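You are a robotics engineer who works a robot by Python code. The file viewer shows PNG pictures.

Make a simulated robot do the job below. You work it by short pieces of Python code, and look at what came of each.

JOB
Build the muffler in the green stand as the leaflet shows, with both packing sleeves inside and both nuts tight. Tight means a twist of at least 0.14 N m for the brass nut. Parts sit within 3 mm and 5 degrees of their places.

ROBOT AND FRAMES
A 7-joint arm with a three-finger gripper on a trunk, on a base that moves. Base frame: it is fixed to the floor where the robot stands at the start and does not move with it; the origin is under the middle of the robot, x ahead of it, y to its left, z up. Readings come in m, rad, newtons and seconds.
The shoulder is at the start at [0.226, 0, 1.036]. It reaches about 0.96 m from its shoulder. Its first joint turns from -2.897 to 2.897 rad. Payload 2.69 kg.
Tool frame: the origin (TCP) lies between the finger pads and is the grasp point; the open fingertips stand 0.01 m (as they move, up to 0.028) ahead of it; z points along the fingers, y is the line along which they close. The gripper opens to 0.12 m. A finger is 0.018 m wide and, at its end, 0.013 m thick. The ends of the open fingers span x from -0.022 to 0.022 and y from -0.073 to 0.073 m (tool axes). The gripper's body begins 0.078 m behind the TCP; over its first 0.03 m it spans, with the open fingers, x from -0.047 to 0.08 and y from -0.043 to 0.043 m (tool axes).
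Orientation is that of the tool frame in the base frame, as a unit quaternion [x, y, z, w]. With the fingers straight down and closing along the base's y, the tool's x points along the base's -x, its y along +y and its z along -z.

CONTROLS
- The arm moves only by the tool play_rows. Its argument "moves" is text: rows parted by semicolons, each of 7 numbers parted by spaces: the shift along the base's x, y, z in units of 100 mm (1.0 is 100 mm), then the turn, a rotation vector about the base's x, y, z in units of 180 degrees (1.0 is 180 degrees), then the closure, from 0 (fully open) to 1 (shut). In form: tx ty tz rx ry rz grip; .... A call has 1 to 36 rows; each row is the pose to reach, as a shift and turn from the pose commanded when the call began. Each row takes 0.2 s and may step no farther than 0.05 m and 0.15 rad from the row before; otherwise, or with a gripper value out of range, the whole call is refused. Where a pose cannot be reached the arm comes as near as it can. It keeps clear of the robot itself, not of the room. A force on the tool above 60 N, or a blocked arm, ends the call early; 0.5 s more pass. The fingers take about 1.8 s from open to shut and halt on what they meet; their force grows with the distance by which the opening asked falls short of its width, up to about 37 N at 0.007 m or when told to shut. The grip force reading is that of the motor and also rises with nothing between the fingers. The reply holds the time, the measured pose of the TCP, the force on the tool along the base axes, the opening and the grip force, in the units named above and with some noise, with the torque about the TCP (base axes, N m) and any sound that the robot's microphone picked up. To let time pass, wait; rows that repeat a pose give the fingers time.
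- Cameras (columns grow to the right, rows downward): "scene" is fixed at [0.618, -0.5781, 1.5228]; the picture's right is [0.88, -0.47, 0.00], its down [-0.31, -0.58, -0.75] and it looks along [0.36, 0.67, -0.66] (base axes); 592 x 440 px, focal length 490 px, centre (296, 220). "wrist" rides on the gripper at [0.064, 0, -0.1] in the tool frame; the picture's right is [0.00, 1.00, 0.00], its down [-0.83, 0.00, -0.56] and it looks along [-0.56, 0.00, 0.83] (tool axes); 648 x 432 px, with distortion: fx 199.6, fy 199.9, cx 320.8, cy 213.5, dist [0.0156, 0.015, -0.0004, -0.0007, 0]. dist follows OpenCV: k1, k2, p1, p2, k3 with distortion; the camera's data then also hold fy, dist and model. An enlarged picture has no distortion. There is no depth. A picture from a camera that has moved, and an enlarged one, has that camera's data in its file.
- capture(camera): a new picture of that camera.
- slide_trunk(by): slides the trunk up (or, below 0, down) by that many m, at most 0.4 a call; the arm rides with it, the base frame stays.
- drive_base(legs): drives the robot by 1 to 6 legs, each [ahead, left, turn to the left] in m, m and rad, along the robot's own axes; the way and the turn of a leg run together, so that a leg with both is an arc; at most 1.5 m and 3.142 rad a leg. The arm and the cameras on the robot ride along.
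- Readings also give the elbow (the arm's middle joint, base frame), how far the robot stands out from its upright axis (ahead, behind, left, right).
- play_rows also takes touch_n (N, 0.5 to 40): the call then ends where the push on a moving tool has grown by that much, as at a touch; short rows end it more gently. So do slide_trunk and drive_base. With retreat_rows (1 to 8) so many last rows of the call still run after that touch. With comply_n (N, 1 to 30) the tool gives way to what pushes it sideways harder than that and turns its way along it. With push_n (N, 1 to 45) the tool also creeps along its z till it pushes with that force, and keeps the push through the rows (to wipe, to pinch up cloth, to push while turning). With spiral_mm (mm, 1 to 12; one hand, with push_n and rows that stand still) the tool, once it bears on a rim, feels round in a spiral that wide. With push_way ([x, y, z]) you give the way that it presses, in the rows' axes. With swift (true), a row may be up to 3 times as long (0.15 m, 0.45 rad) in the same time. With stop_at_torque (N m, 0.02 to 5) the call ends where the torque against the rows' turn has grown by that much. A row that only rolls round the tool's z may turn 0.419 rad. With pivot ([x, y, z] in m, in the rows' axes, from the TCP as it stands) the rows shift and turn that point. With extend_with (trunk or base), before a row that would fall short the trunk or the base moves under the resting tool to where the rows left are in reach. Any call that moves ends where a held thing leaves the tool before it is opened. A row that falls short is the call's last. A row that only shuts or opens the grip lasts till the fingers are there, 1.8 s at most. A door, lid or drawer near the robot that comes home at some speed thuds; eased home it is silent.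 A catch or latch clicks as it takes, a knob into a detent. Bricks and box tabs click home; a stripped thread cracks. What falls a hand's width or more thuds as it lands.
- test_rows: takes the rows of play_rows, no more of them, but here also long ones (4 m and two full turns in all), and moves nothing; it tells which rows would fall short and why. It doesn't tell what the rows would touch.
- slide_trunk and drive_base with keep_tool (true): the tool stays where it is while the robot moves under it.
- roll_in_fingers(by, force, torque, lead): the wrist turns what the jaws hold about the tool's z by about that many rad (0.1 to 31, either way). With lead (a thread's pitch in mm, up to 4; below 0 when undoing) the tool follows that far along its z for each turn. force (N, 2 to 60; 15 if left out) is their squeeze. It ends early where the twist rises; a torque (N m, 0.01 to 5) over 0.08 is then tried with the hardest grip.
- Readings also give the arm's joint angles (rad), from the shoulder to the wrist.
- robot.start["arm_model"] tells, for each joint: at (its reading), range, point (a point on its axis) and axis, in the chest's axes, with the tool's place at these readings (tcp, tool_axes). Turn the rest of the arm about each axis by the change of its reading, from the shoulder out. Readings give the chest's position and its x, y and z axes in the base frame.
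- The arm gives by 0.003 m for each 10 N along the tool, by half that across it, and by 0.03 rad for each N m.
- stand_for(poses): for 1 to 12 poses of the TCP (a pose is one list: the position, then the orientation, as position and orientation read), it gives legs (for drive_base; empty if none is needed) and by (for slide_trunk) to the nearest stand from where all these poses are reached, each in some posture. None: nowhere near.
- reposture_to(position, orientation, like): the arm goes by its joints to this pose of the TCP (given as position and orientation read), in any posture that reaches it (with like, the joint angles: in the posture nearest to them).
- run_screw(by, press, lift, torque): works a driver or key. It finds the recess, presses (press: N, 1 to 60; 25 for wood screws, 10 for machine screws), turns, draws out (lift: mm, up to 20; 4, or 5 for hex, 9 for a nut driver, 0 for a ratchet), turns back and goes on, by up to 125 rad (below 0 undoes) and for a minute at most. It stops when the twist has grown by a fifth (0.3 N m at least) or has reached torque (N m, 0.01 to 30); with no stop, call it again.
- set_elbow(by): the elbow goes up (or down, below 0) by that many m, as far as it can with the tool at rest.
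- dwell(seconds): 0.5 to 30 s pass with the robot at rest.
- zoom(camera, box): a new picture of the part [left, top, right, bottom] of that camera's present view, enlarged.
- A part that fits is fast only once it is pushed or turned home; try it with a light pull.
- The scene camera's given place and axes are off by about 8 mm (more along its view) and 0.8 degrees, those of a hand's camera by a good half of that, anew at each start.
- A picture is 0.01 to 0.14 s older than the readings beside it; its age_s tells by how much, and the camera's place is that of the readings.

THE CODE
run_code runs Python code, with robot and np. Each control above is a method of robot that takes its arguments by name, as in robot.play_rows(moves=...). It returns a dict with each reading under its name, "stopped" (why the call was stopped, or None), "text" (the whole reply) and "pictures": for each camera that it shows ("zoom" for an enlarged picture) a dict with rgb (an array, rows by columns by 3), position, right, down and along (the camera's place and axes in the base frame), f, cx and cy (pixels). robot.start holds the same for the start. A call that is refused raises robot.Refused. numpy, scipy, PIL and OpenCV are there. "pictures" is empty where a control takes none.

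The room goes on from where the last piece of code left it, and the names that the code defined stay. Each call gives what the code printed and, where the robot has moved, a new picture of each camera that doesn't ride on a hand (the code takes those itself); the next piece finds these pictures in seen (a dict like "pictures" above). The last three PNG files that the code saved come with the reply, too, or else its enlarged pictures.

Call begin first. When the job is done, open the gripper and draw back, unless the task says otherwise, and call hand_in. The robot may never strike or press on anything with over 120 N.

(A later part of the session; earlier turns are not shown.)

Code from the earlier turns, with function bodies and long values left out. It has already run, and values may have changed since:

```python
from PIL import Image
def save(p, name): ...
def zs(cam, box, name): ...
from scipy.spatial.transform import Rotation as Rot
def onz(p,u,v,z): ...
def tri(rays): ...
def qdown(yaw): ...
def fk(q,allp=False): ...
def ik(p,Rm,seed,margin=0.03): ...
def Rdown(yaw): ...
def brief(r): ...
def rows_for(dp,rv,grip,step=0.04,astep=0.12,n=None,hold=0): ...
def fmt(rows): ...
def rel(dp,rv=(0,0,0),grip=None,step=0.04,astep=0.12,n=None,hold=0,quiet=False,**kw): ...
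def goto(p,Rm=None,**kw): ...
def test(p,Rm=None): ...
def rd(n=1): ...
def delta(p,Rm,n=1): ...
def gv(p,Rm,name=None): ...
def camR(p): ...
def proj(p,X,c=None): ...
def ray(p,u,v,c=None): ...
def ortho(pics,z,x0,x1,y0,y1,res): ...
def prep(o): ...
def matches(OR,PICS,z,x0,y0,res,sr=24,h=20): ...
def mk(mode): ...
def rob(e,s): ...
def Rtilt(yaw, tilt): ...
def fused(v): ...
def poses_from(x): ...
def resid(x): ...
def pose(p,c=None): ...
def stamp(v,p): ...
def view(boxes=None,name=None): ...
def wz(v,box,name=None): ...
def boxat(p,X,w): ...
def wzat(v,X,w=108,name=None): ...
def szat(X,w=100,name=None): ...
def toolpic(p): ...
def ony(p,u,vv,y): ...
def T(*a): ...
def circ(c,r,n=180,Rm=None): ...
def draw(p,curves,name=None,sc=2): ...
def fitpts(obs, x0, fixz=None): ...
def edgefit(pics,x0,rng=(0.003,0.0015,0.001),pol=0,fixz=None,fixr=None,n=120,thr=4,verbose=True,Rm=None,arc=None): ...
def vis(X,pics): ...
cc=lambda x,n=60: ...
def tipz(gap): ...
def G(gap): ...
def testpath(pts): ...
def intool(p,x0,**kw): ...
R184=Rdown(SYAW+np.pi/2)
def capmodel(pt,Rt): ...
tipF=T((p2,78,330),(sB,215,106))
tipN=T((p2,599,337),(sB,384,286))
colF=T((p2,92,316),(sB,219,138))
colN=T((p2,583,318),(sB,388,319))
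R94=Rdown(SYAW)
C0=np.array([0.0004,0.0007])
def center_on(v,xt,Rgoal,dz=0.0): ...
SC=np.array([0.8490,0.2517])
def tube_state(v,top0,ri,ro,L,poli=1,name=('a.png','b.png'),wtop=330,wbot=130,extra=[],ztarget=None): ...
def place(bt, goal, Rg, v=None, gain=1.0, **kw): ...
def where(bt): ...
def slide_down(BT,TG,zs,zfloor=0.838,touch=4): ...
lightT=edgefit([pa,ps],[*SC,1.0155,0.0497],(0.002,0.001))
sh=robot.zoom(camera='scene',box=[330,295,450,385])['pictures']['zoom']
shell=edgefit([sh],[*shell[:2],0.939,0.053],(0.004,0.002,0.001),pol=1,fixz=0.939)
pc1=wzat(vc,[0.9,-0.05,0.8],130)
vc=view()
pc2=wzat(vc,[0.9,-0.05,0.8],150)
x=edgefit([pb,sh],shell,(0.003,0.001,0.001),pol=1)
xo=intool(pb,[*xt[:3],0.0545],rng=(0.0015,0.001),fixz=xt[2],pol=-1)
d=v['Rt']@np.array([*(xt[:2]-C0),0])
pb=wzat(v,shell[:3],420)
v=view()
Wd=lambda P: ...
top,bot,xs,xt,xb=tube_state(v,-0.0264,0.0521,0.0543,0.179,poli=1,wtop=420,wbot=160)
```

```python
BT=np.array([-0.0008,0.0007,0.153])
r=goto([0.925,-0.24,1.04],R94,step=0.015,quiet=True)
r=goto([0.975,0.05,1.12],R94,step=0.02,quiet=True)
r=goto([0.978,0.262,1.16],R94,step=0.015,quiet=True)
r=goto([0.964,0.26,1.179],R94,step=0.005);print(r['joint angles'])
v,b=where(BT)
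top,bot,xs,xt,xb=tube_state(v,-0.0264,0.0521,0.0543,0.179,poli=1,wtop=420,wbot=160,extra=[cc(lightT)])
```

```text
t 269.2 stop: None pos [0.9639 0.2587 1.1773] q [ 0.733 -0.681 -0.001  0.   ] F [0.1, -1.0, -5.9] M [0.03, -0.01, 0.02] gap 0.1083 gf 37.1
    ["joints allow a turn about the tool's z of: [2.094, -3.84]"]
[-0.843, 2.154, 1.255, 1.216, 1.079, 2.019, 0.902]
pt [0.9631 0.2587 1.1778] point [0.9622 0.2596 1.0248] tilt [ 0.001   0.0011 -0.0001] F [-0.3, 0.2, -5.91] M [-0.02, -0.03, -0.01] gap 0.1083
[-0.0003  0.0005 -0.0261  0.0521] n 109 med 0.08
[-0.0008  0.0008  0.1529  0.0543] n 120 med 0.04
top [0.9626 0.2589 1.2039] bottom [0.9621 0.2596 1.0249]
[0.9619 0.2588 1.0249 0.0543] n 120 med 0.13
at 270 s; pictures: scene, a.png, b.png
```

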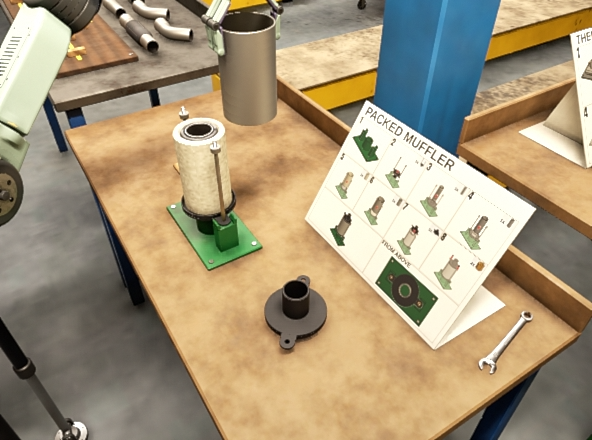

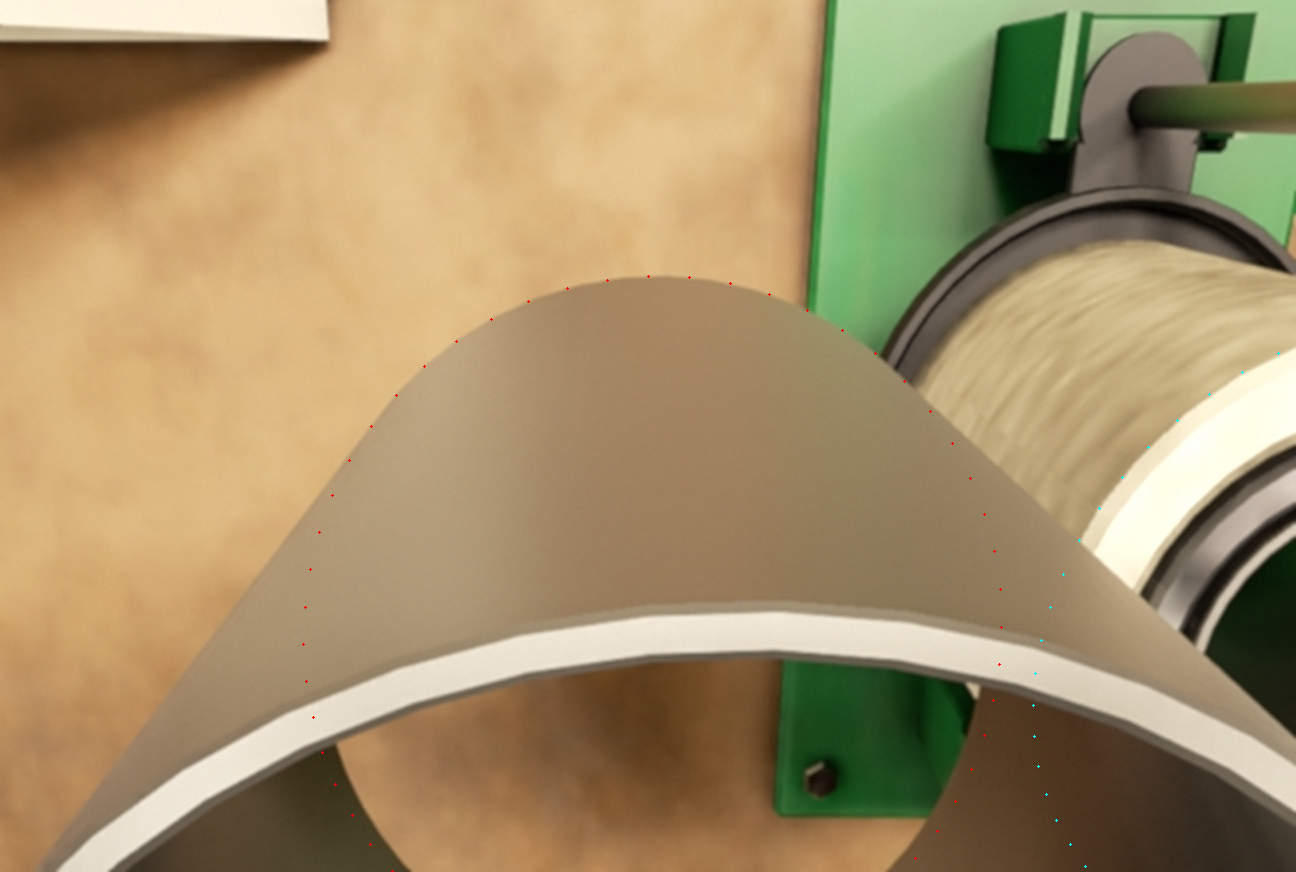

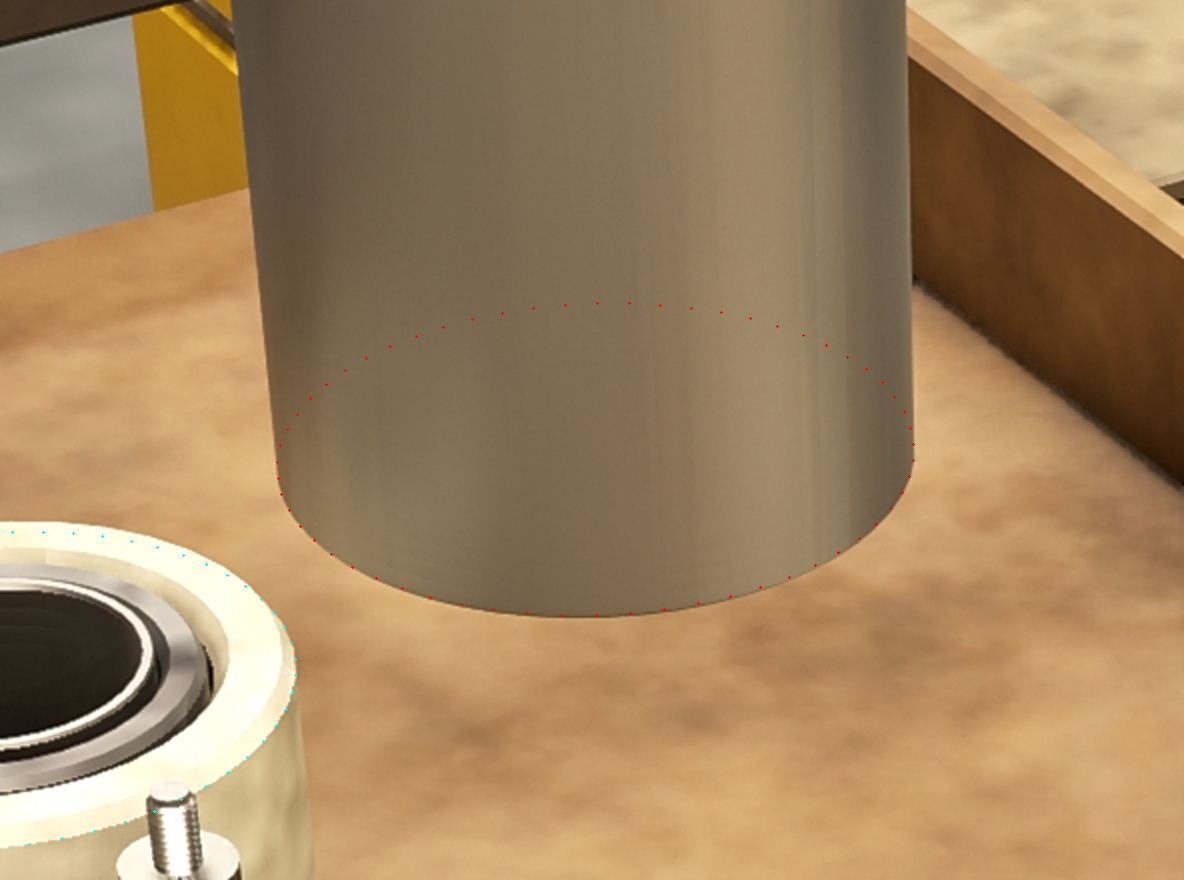

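```python
TG=np.array([0.8491,0.2523])
place(BT,[0.935,0.258,1.028],R94,v=v,gain=0,step=0.008,touch_n=3,quiet=True)
v,b=where(BT)
place(BT,[*TG,1.028],R94,v=v,gain=0.3,step=0.008,touch_n=3,quiet=True)
v,b=where(BT)
place(BT,[*TG,1.0225],R94,v=v,gain=0.3,n=2,hold=1,quiet=True)
v,b=where(BT)
pbot=wzat(v,b+[0,-0.02,0.0],200);ps=szat(b,100)
ex=[circ(b,0.0543,60),circ([*TG,1.0141],0.0503,60),circ([*SC,0.848],0.0592,80),circ(colN,0.0095,30),circ([*TG,1.0193],0.0251,60)]
draw(pbot,ex,'a.png');draw(ps,ex,'b.png');
```

```text
pt [0.9352 0.2582 1.1803] point [0.9343 0.259  1.0273] tilt [0.0003 0.0014 0.0011] F [0.05, -0.26, -6.07] M [0.01, 0.0, -0.01] gap 0.1083
pt [0.8508 0.2498 1.1836] point [0.85   0.2505 1.0306] tilt [-0.0003  0.0008  0.001 ] F [-0.24, -0.2, -5.65] M [-0.02, 0.0, 0.0] gap 0.1083
pt [0.8496 0.2525 1.1763] point [0.8487 0.2533 1.0233] tilt [-0.0003  0.0006 -0.0002] F [-0.04, -0.06, -6.06] M [0.03, 0.04, 0.03] gap 0.1083
at 277 s; pictures: scene, a.png, b.png
```

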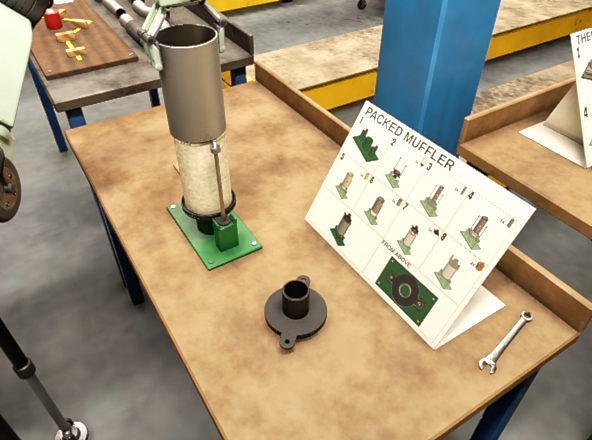

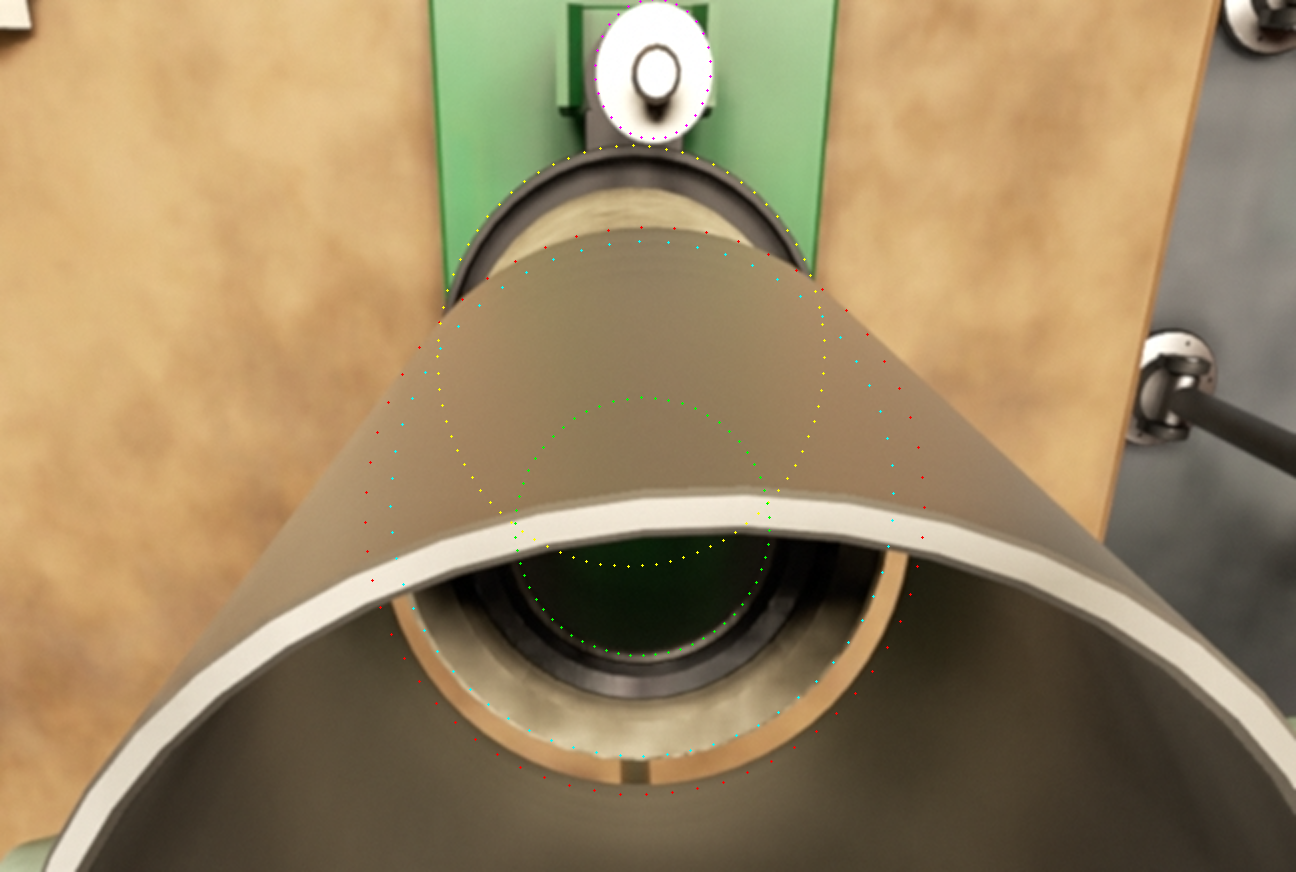

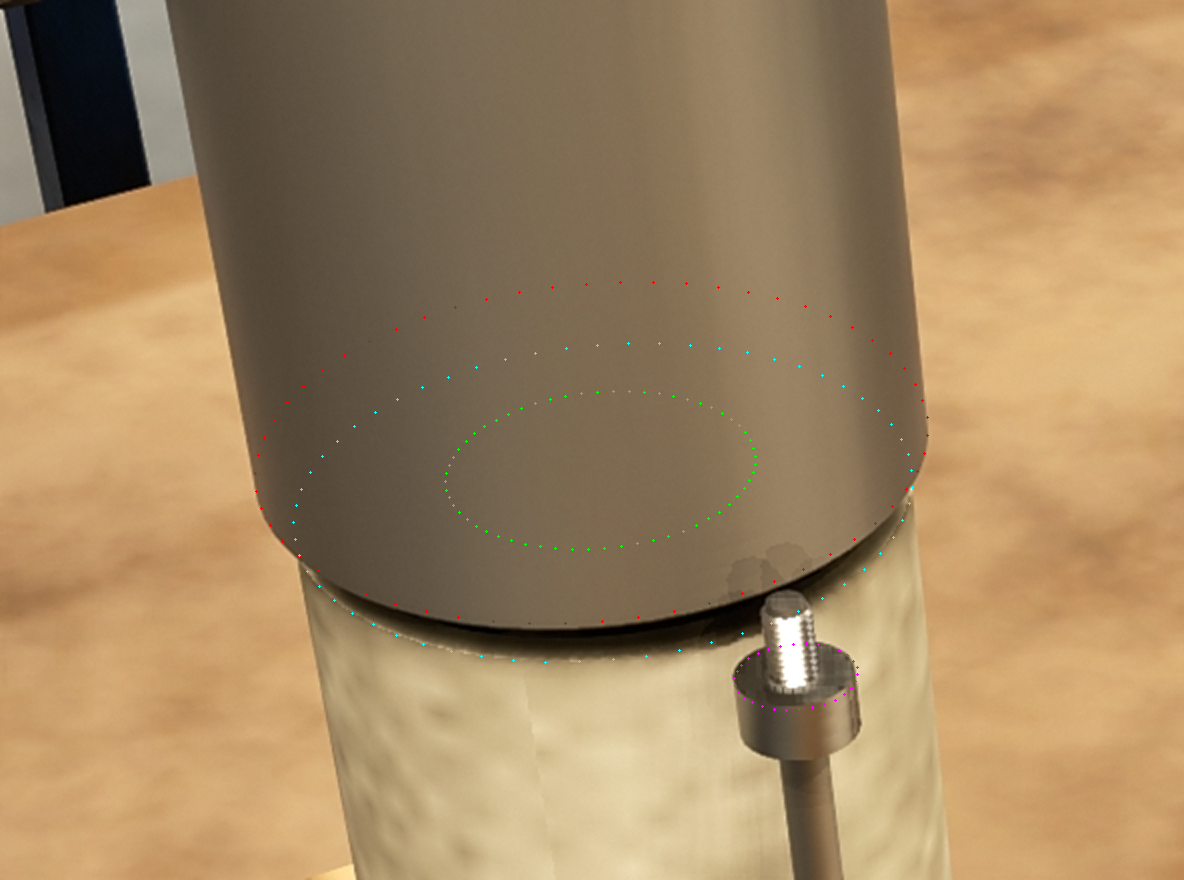

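```python
v,b,r=slide_down(BT,np.array([0.8491,0.252]),[1.0,0.95,0.90,0.857],zfloor=None)
pbot=wzat(v,b+[0,-0.04,0.0],130);ps=szat([*SC,0.85],90)
ex=[circ(b,0.0543,60),circ([*SC,0.848],0.0592,80),circ([*SC,0.850],0.056,80)]
draw(pbot,ex,'a.png');draw(ps,ex,'b.png');
```

```text
pt [0.8496 0.2525 1.1763] point [0.8487 0.2533 1.0233] tilt [-0.0003  0.0006 -0.0002] F [0.59, -0.12, -5.9] M [0.0, 0.0, -0.01] gap 0.1083
pt [0.8496 0.2514 1.1519] point [0.8486 0.2521 0.9989] tilt [-0.0001  0.0013  0.0001] F [0.35, -0.24, -5.83] M [0.0, -0.01, -0.07] gap 0.1083
pt [0.8481 0.2531 1.104 ] point [0.8472 0.2541 0.951 ] tilt [ 0.0012  0.0011 -0.0003] F [0.06, -0.02, -6.19] M [-0.01, 0.01, -0.01] gap 0.1083
pt [0.851  0.2515 1.0515] point [0.8499 0.2523 0.8985] tilt [0.0001 0.0021 0.0002] F [-0.23, 0.2, -6.2] M [0.0, -0.02, -0.02] gap 0.1083
pt [0.8496 0.2515 1.0107] point [0.8487 0.252  0.8577] tilt [-0.0012  0.0009 -0.0001] F [-0.28, 0.18, -5.69] M [-0.01, -0.01, 0.03] gap 0.1083
at 292 s; pictures: scene, a.png, b.png
```

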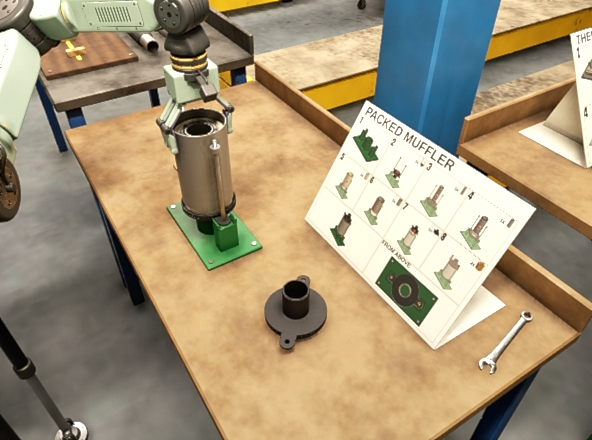

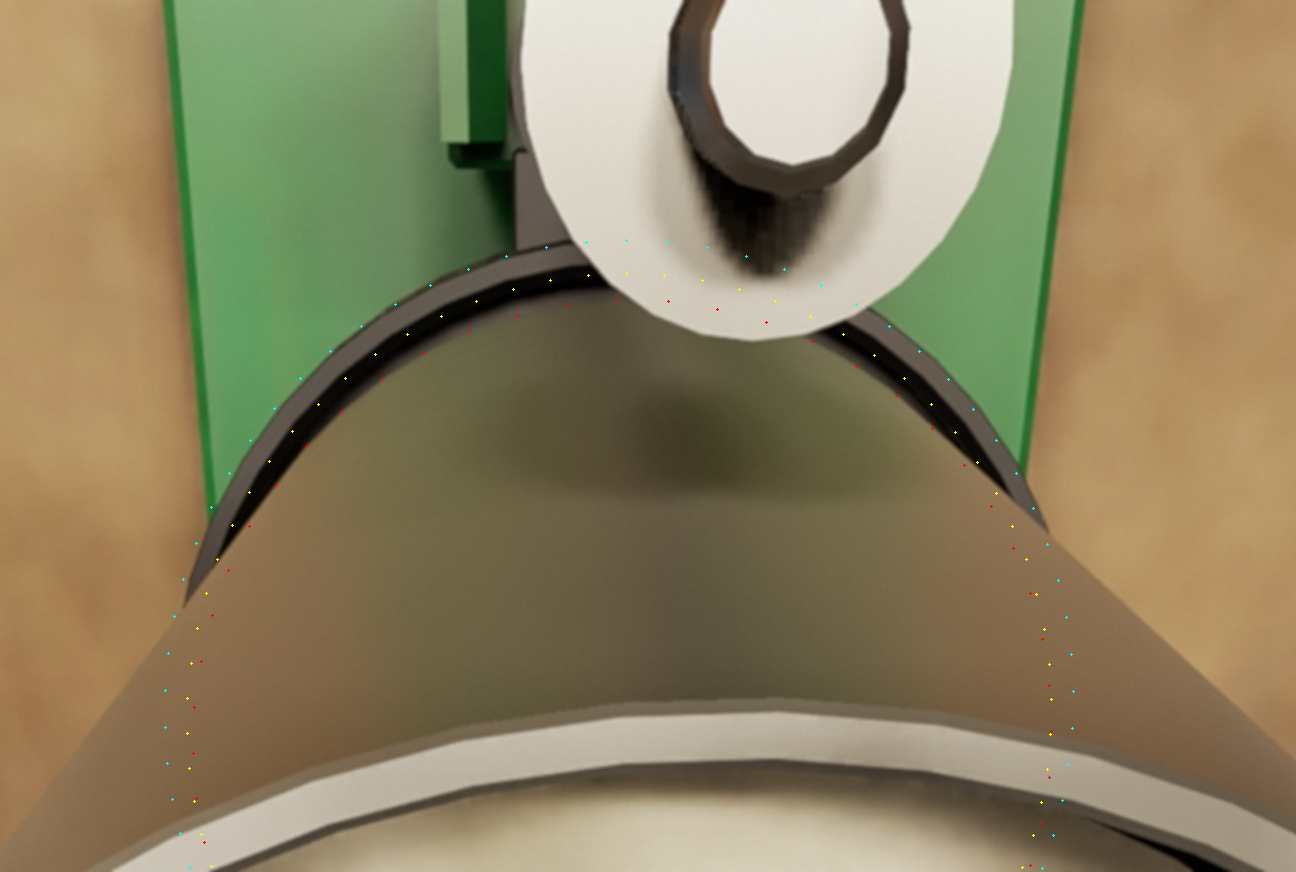

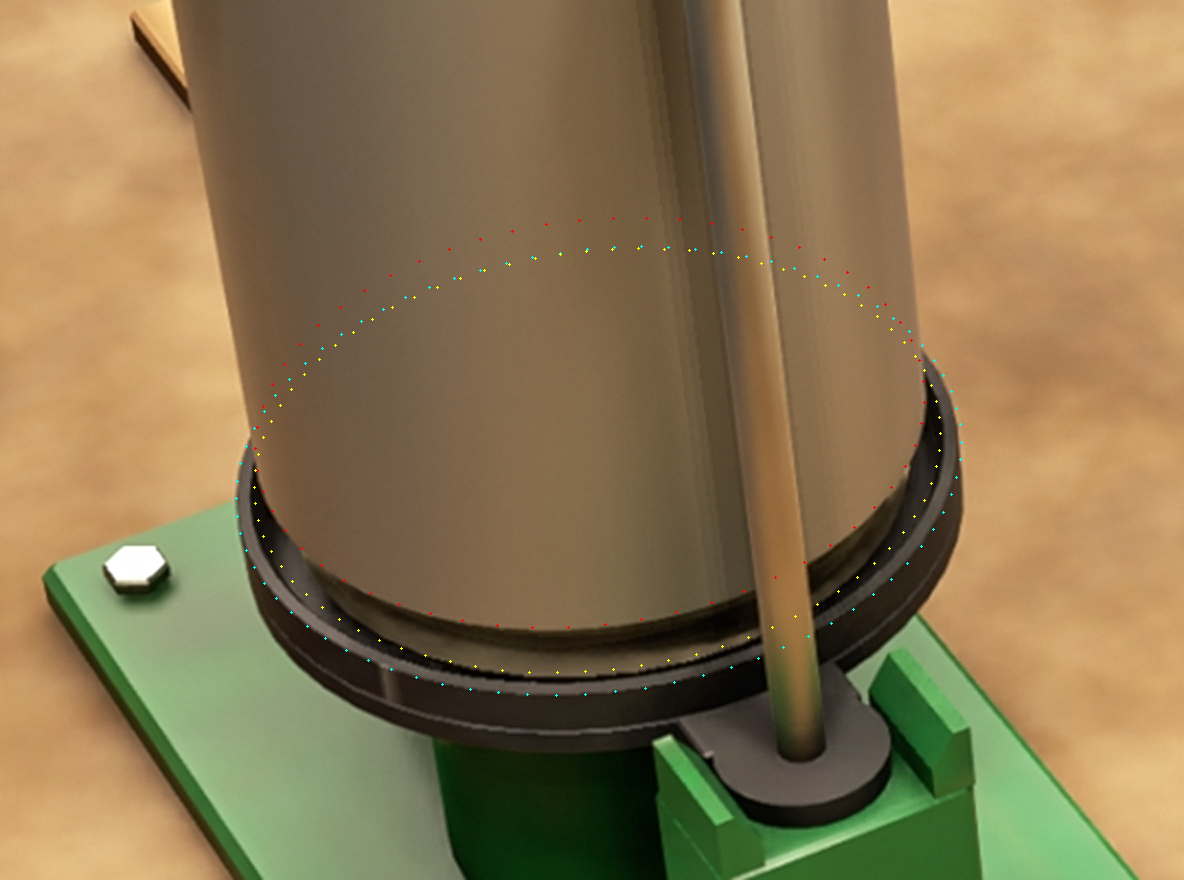

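```python
r=rel([0.0002,-0.0004,-0.020],step=0.001,touch_n=8)
v,b=where(BT)
ptop=wzat(v,v['pt']+[0,0,0.026],420,'a.png');x=intool(ptop,xt,rng=(0.003,0.001),pol=1,fixr=0.0521)
ps=szat([*SC,0.85],90,'b.png')
```

```text
t 296.9 stop: stopped in row 21: the force on the tool changed by as much as was asked; the commanded pose now lies on the row's line, as far along as the tool got pos [0.8501 0.2504 0.9949] q [ 0.733 -0.681 -0.001  0.   ] F [-0.5, 1.0, -4.4] M [-0.04, -0.04, 0.0] gap 0.1083 gf 36.9
    ["joints allow a turn about the tool's z of: [2.443, -0.873]", "stopped in row 21: the force on the tool changed by as much as was asked; the commanded pose now lies on the row's line, as far along as the tool got"]
pt [0.8499 0.2502 0.9951] point [0.849  0.2509 0.8421] tilt [-0.0008  0.0004  0.0001] F [-0.6, 0.26, -5.23] M [0.0, 0.0, 0.01] gap 0.1083
[-0.0009  0.     -0.0255  0.0521] n 116 med 0.13
at 297 s; pictures: scene, a.png, b.png
```

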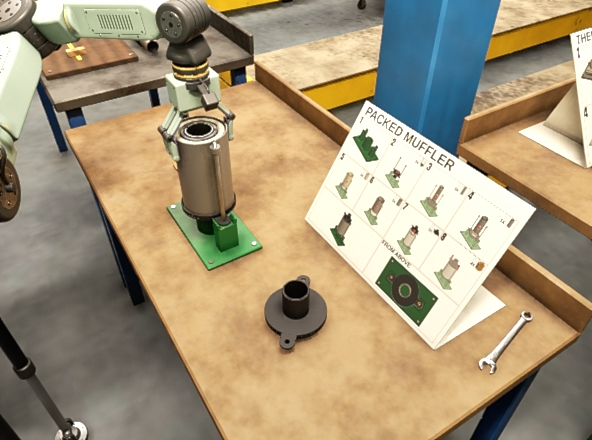

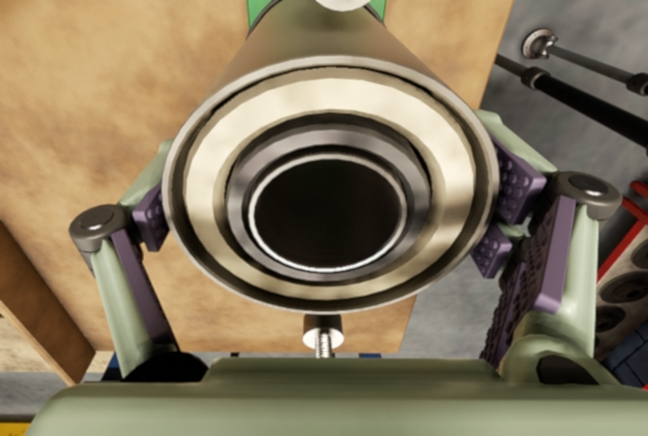

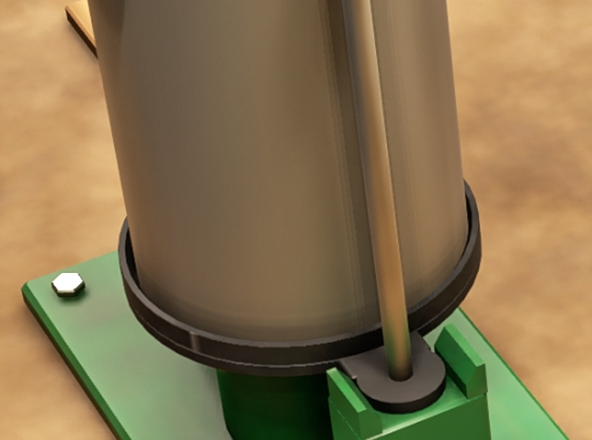

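```python
r=rel([0,0.0008,0.0],n=1,hold=1,quiet=True)
r=rel([0,0,-0.002],n=2,hold=3)
r=rel([0,0,0],grip=0.0,n=1,hold=1,quiet=True)
r=rel([0,0,0.05],step=0.01,quiet=True,touch_n=4)
r=rel([0,0,0.06],step=0.02,quiet=True)
v=view();pa=wzat(v,[*SC,1.02],260,'a.png')
ps=szat([*SC,1.0],110,'b.png')
shellT=edgefit([pa,ps],[*SC,1.021,0.0521],(0.0015,0.001),pol=1)
coreT=edgefit([pa,ps],[*SC,1.019,0.0251],(0.0015,0.001),pol=1)
```

```text
t 299.0 stop: None pos [0.8499 0.2505 0.9948] q [ 0.733 -0.681  0.     0.   ] F [1.8, -1.8, 0.1] M [0.03, -0.05, 0.01] gap 0.1083 gf 36.9
    ['mean force: [0.92, -1.15, -0.62]', "joints allow a turn about the tool's z of: [2.443, -0.873]"]
[0.8487 0.2501 1.0214 0.0519] n 189 med 0.24
[0.8491 0.2511 1.0195 0.0251] n 231 med 0.08
at 305 s; pictures: scene, a.png, b.png
```

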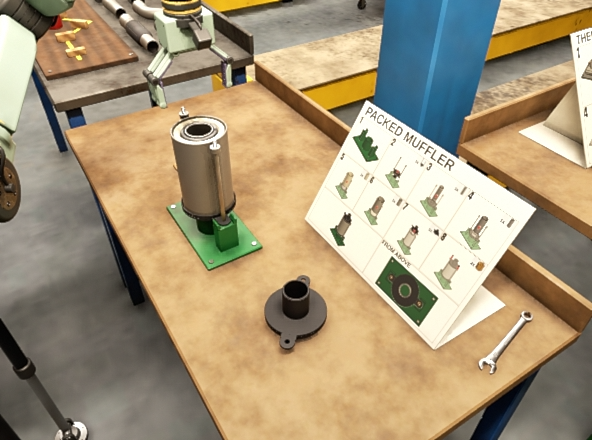

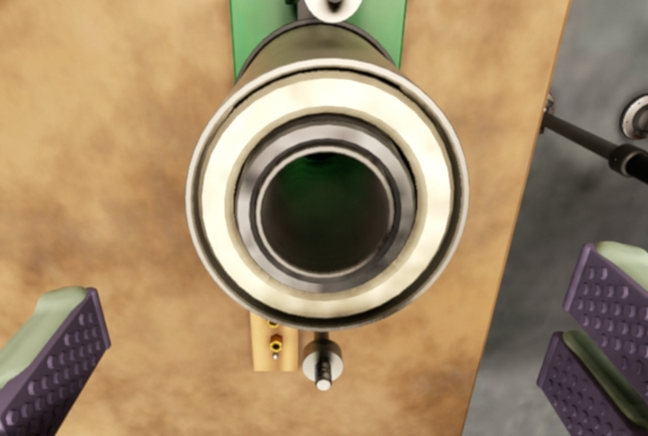

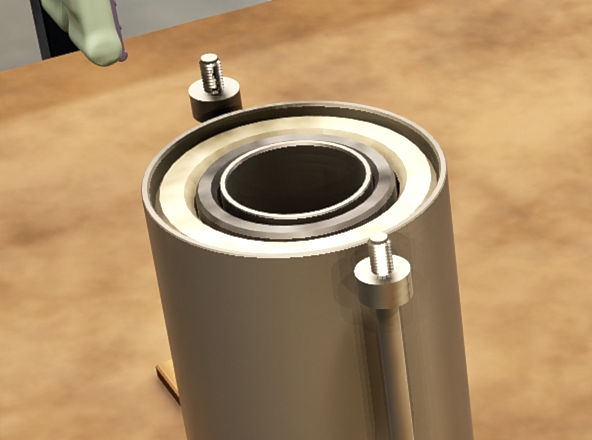

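```python
sc_=robot.zoom(camera='scene',box=[245,265,345,355])['pictures']['zoom']
h1=T((pc2,465,59),(sc_,258,374));h2=T((pc2,213,296),(pc1,183,370),(sc_,337,72))
TCc=(h1+h2)/2;TCyaw=np.arctan2(*(h2-h1)[[1,0]]);print(TCc,np.degrees(TCyaw),np.linalg.norm(h2-h1))
pipe=edgefit([pc1,pc2,sc_],[*TCc[:2],0.837,0.0207],(0.002,0.001,0.001),pol=1)
Rc_=Rdown(TCyaw+np.pi/2)
testpath([([0.9,0.05,1.1],Rc_),([*TCc[:2],0.95],Rc_),([*TCc[:2],0.825],Rc_),([*TCc[:2],1.11],Rc_),([0.88,0.12,1.115],R184),([*SC,1.115],R184),([*SC,1.06],R184)])
```

```text
[ 0.8525 -0.1148  0.7841] [0.1 0.1]
[ 0.9469 -0.0008  0.7849] [0.1 0.  0.1]
[ 0.8997 -0.0578  0.7845] 50.368996055419636 0.14795047876281558
[ 0.8997 -0.0575  0.8389  0.022 ] n 353 med 0.1
every row is in reach
at 306 s; pictures: scene, 661_zoom.png
```

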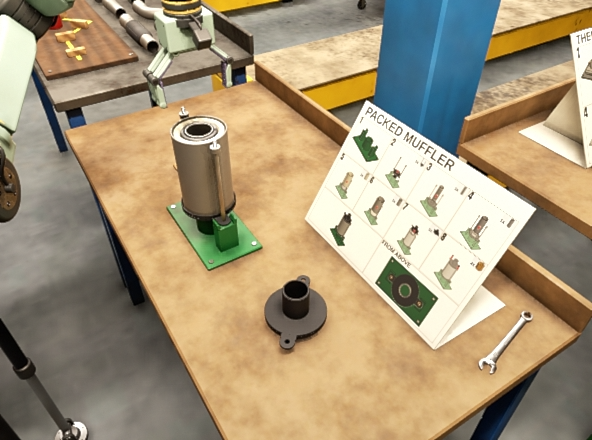

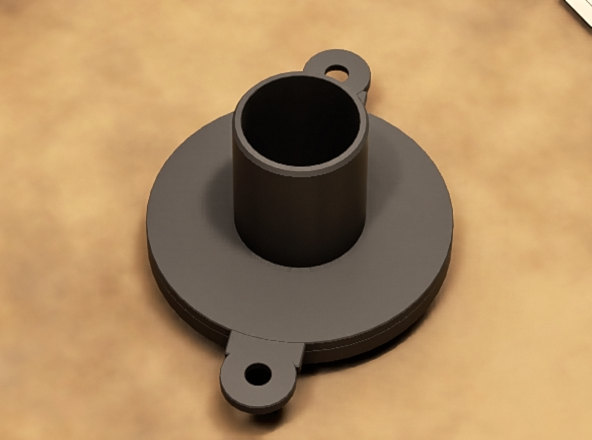

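```python
r=goto([0.9,0.05,1.1],Rc_,grip=G(0.075),quiet=True)
r=goto([*TCc[:2],0.95],Rc_,step=0.025,quiet=True);print(r['elbow'],r['joint angles'])
r=robot.set_elbow(by=0.06);print(r['elbow'],r['joint angles']);brief(r)
r=goto([*TCc[:2],0.885],Rc_,step=0.02,quiet=True);print(r['elbow'],r['joint angles'])
v=view();pb=wzat(v,[*TCc[:2],0.80],260)
xt=intool(pb,[0,0,0.046,0.022],rng=(0.003,0.001),pol=1,fixr=0.022);print(v['pt'],Rot.from_matrix(v['Rt']@Rc_.T).as_rotvec())
draw(pb,[cc(pipe),circ(h1,0.004,20),circ(h2,0.004,20)],'a.png');
```

```text
[0.7931, 0.2854, 1.1567] [-0.321, 1.909, 1.492, 1.649, 1.223, 1.621, -0.672]
[0.7718, 0.2775, 1.2109] [-0.319, 2.093, 1.663, 1.651, 1.052, 1.454, -0.595]
t 311.4 stop: None pos [ 0.899  -0.0595  0.9489] q [ 0.941 -0.338 -0.002 -0.002] F [-1.6, -0.2, 0.3] M [0.03, -0.01, 0.01] gap 0.0744 gf 0.1
[0.7986, 0.288, 1.1383] [-0.325, 1.873, 1.613, 1.705, 1.274, 1.492, -0.682]
[-0.0003  0.0007  0.0472  0.022 ] n 120 med 0.07
[ 0.9005 -0.0583  0.8857] [0.0012 0.0044 0.0032]
at 314 s; pictures: scene, a.png
```

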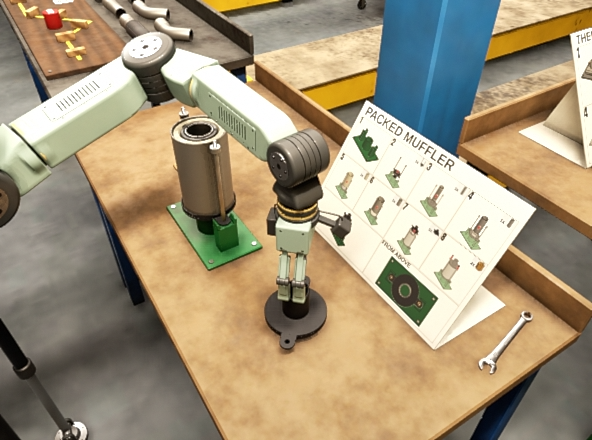

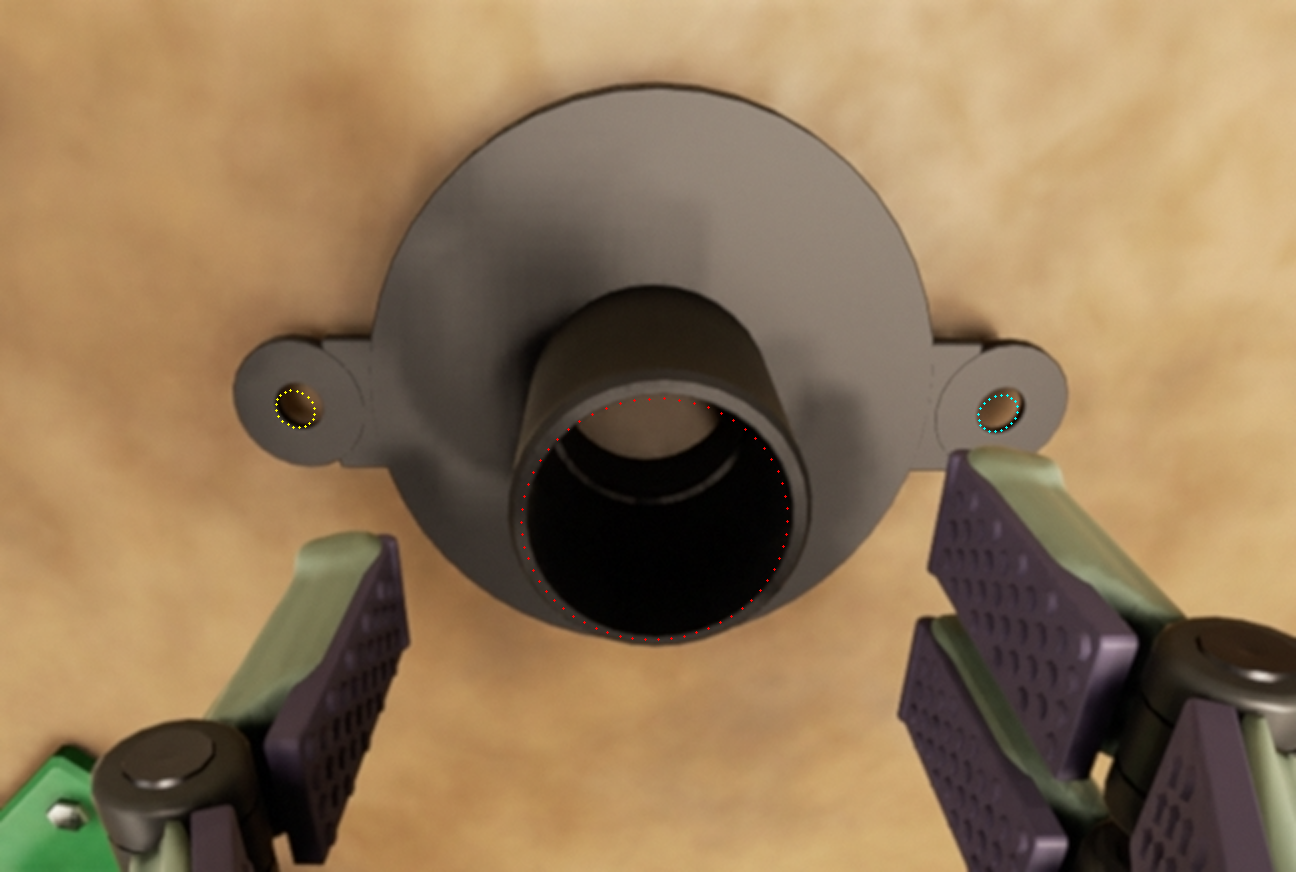

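```python
r=robot.set_elbow(by=0.09);print(r['elbow'])
v=view();pb=wzat(v,[*TCc[:2],0.80],260)
xt=intool(pb,[0,0,0.046,0.022],rng=(0.003,0.001),pol=1,fixr=0.022)
d=v['Rt']@np.array([*(xt[:2]-C0),0])
r=rel([d[0],d[1],-(xt[2]+0.007)],n=3);print(r['elbow'])
v=view();pb=wzat(v,[*TCc[:2],0.80],330,'a.png')
xt=intool(pb,[0,0,-0.007,0.022],rng=(0.003,0.001),pol=1,fixr=0.022);print(v['pt'],Rot.from_matrix(v['Rt']@Rc_.T).as_rotvec(),v['r']['elbow'])
```

```text
[0.7675, 0.262, 1.2209]
[-0.0002  0.0008  0.0471  0.022 ] n 120 med 0.07
t 316.2 stop: None pos [ 0.8996 -0.0576  0.8314] q [ 0.941 -0.338 -0.002  0.   ] F [0.4, -0.1, 0.0] M [0.0, 0.03, 0.0] gap 0.0744 gf 0.0
    ["joints allow a turn about the tool's z of: [3.665, -2.443]"]
[0.7945, 0.2776, 1.1602]
[ 0.002  -0.0008 -0.0114  0.022 ] n 104 med 0.17
[ 0.8992 -0.0581  0.8314] [0.0002 0.0034 0.0032] [0.7921, 0.2757, 1.1597]
at 317 s; pictures: scene, a.png
```

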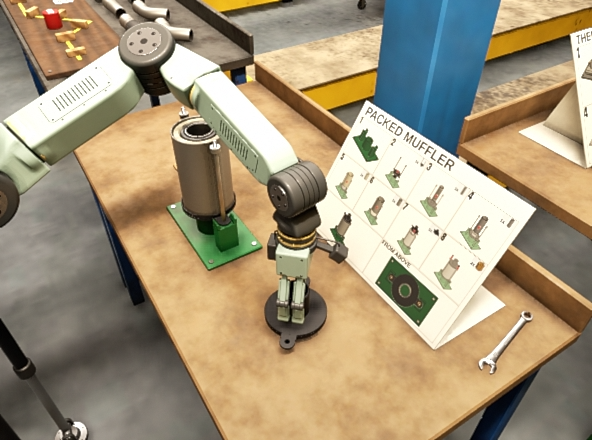

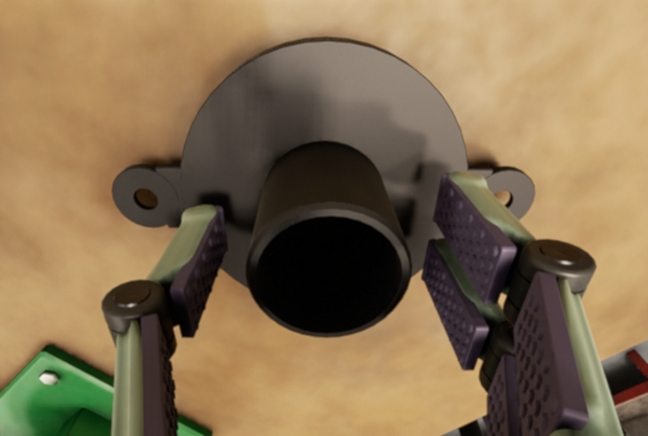

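```python
r=rel([0,0,0],grip=G(0.053),n=1,quiet=True)
r=rel([0,0,0],grip=G(0.040),n=1,hold=1);print(r['elbow'])
r=rel([0,0,0.07],n=5);print(r['elbow'])
v=view();Wd=lambda P:v['pt']+np.array(P)@v['Rt'].T
pA=wzat(v,Wd([0,-0.074,0.047]),108);pB=wzat(v,Wd([0,0.074,0.047]),108);pW=wzat(v,Wd([0,0,0.03]),300)
hA=intool(pA,[0,-0.0735,0.047,0.0045],rng=(0.002,0.001),fixz=0.047);hB=intool(pB,[0,0.0745,0.047,0.0045],rng=(0.002,0.001),fixz=0.047)
print(np.linalg.norm(hA[:2]-hB[:2]))
Image.fromarray(np.hstack([draw(toolpic(pA),[cc(hA,24)],sc=1),draw(toolpic(pB),[cc(hB,24)],sc=1)])).save('a.png');save(pW,'b.png')
```

```text
t 318.4 stop: None pos [ 0.8997 -0.0571  0.8315] q [ 0.942 -0.337 -0.001 -0.001] F [0.7, 2.7, 0.3] M [0.04, -0.03, 0.02] gap 0.0496 gf 36.2
    ['mean force: [0.91, 0.87, 0.59]', "joints allow a turn about the tool's z of: [3.665, -2.443]"]
[0.7921, 0.2757, 1.1597]
t 319.8 stop: None pos [ 0.8993 -0.0575  0.902 ] q [ 0.941 -0.338 -0.002  0.   ] F [0.3, 0.6, -5.8] M [0.0, 0.02, 0.02] gap 0.0496 gf 35.6
    ["joints allow a turn about the tool's z of: [3.665, -2.443]"]
[0.796, 0.289, 1.1536]
[ 0.0015 -0.0722  0.047   0.0042] n 120 med 0.18
[0.0012 0.0736 0.047  0.004 ] n 120 med 0.21
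0.14582947614239025
at 320 s; pictures: scene, a.png, b.png
```

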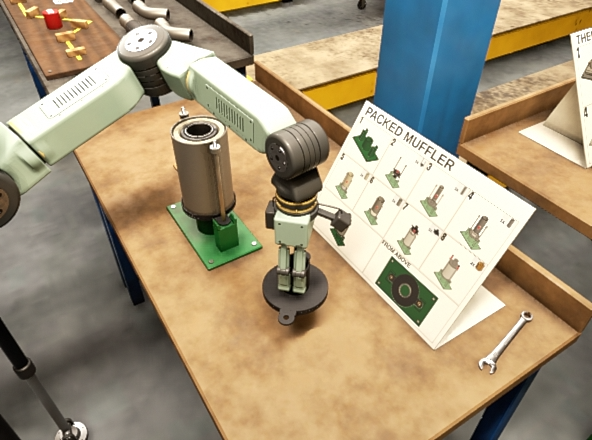

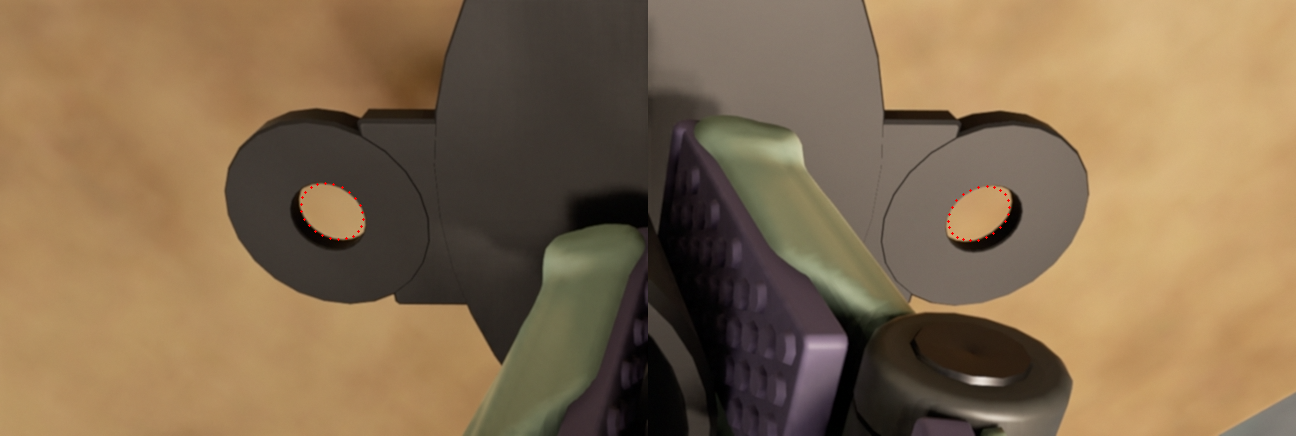

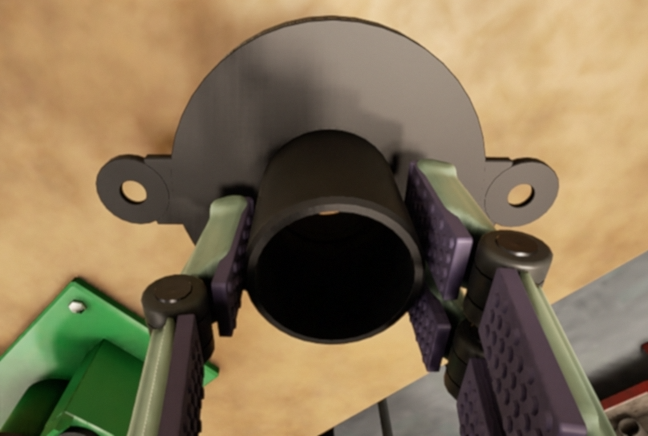

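```python
CT=np.array([0.00025,0.0008,0.052]);HA=np.array([0.0004,-0.0732,0.047]);HB=np.array([0.0001,0.0748,0.047])
r=goto([0.9,-0.04,1.115],Rc_,step=0.02,quiet=True)
r=goto([0.87,0.10,1.118],R184,step=0.02,astep=0.08,quiet=True)
r=goto([SC[0]-0.055,SC[1]-0.004,1.118],R184,step=0.02);print(r['joint angles'])
v=view(name='a.png');print(v['pt'],Rot.from_matrix(v['Rt']@R184.T).as_rotvec())
pF=wzat(v,tipF,108);pN=wzat(v,tipN,108)
Image.fromarray(np.hstack([draw(pF,[circ(tipF,0.0023,16),circ(colF,0.0095,30)],sc=1),draw(pN,[circ(tipN,0.0023,16),circ(colN,0.0095,30)],sc=1)])).save('b.png')
```

```text
t 329.0 stop: None pos [0.7924 0.2482 1.1189] q [0.999 0.035 0.001 0.   ] F [0.7, 0.0, -6.8] M [0.01, 0.0, -0.03] gap 0.0496 gf 35.6
    ["joints allow a turn about the tool's z of: [4.014, -0.349]"]
[-1.215, 1.957, 0.894, 1.948, 0.909, 1.983, -1.094]
[0.793  0.2479 1.119 ] [ 0.0015 -0.0022 -0.0033]
at 330 s; pictures: scene, a.png, b.png
```

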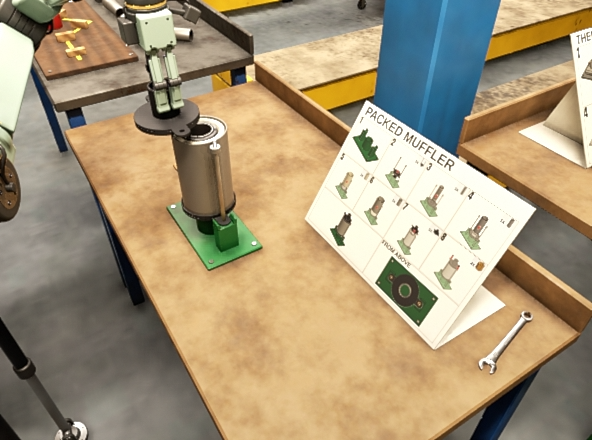

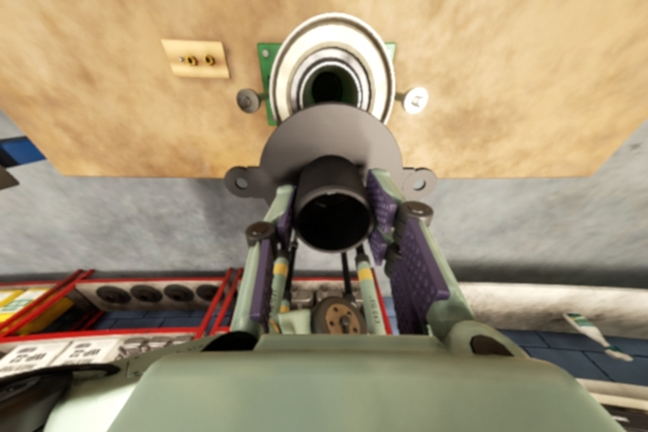

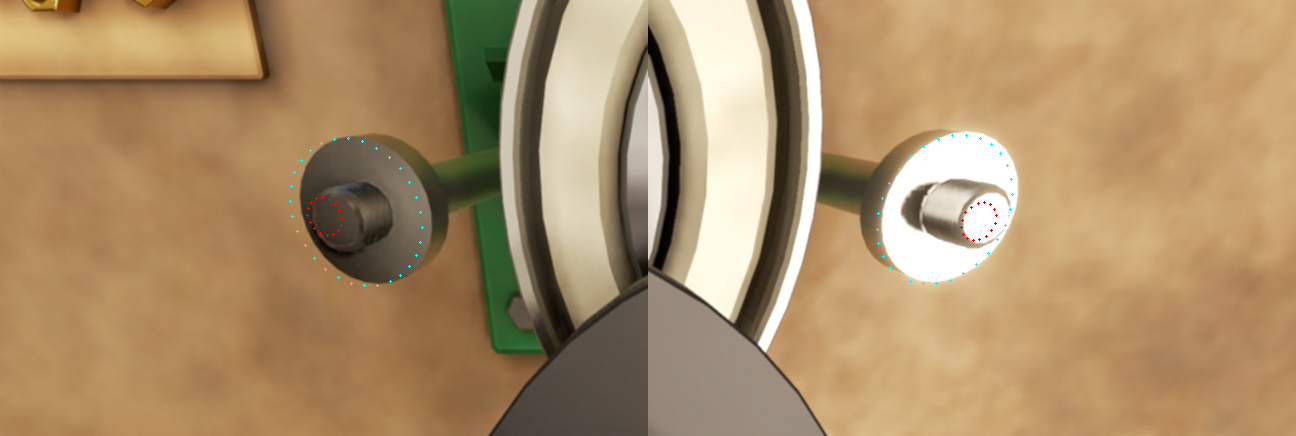

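```python
cF=edgefit([pF],[0.8433,0.3248,1.0203,0.0095],(0.0015,0.0008),fixz=1.0203,arc=(0.3,3.0))
cF2=onz(pF,366,211,1.0203);tF=onz(pF,335,219,1.0333)
cN2=onz(pN,950-648,207,1.0203);tN=onz(pN,984-648,220,1.0333)
print(cF2,tF,cN2,tN,np.linalg.norm(tF-tN))
mid=(tF+tN)/2;ang=np.arctan2(*(tF-tN)[[1,0]]);print(mid,np.degrees(ang))
lug_ang=np.arctan2(*((v['Rt']@(HA-HB))[[1,0]]));print('lug line now',np.degrees(lug_ang))
RT=Rot.from_rotvec([0,0,ang-np.arctan2(*((R184@(HA-HB))[[1,0]]))]).as_matrix()@R184
def where2(RT):
    v=view();Wd=lambda P:v['pt']+np.array(P)@v['Rt'].T
    print('centre',Wd(CT),'holeF',Wd(HA),'holeN',Wd(HB),'tilt',Rot.from_matrix(v['Rt']@RT.T).as_rotvec(),'F',v['r']['mean force'],'M',v['r']['moment'],'gap',v['r']['finger_gap']);return v
place(CT,[mid[0],mid[1],1.062],RT,v=v,gain=0.7,step=0.01,quiet=True);v=where2(RT)
place(CT,[mid[0],mid[1],1.042],RT,v=v,gain=0.5,step=0.005,quiet=True,touch_n=3);v=where2(RT)
Wd=lambda P:v['pt']+np.array(P)@v['Rt'].T
def lugpics(v,name='a.png',name2='b.png'):
    Wd=lambda P:v['pt']+np.array(P)@v['Rt'].T
    pA=wzat(v,Wd(HA),108);pB=wzat(v,Wd(HB),108)
    ims=[]
    for p,t in ((pA,tF),(pB,tN)):
        im=draw(p,[circ(t,0.003,16)],sc=2);ims.append(im[436-220:436+220,648-300:648+300])
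    Image.fromarray(np.hstack(ims)).save(name)
    ps=szat([*SC,1.035],100);draw(ps,[circ(Wd(HA),0.0047,20),circ(Wd(HB),0.0047,20),circ(cN2,0.0095,30),circ(cF2,0.0095,30),circ(Wd([0.00025,0.0008,0.047]),0.0592,80)],name2)
    return pA,pB,ps
lugpics(v);
```

```text
[0.8434 0.3242 1.0203 0.0094] n 120 med 0.01
[0.8435 0.3242 1.0203] [0.8436 0.3244 1.0333] [0.8552 0.1762 1.0203] [0.8547 0.1764 1.0333] 0.14845396164061236
[0.8491 0.2504 1.0333] 94.27641840643173
lug line now 93.99754291497499
centre [0.8489 0.2514 1.0606] holeF [0.8437 0.3252 1.0656] holeN [0.8541 0.1776 1.0655] tilt [ 0.001  -0.0023 -0.0046] F [-0.12, -0.17, -6.24] M [0.01, -0.03, -0.03] gap 0.0496
centre [0.851  0.2498 1.0427] holeF [0.8452 0.3235 1.0478] holeN [0.8568 0.176  1.0475] tilt [0.0021 0.0003 0.004 ] F [-0.05, -0.26, -6.03] M [-0.04, -0.02, 0.01] gap 0.0496
at 334 s; pictures: scene, a.png, b.png
```

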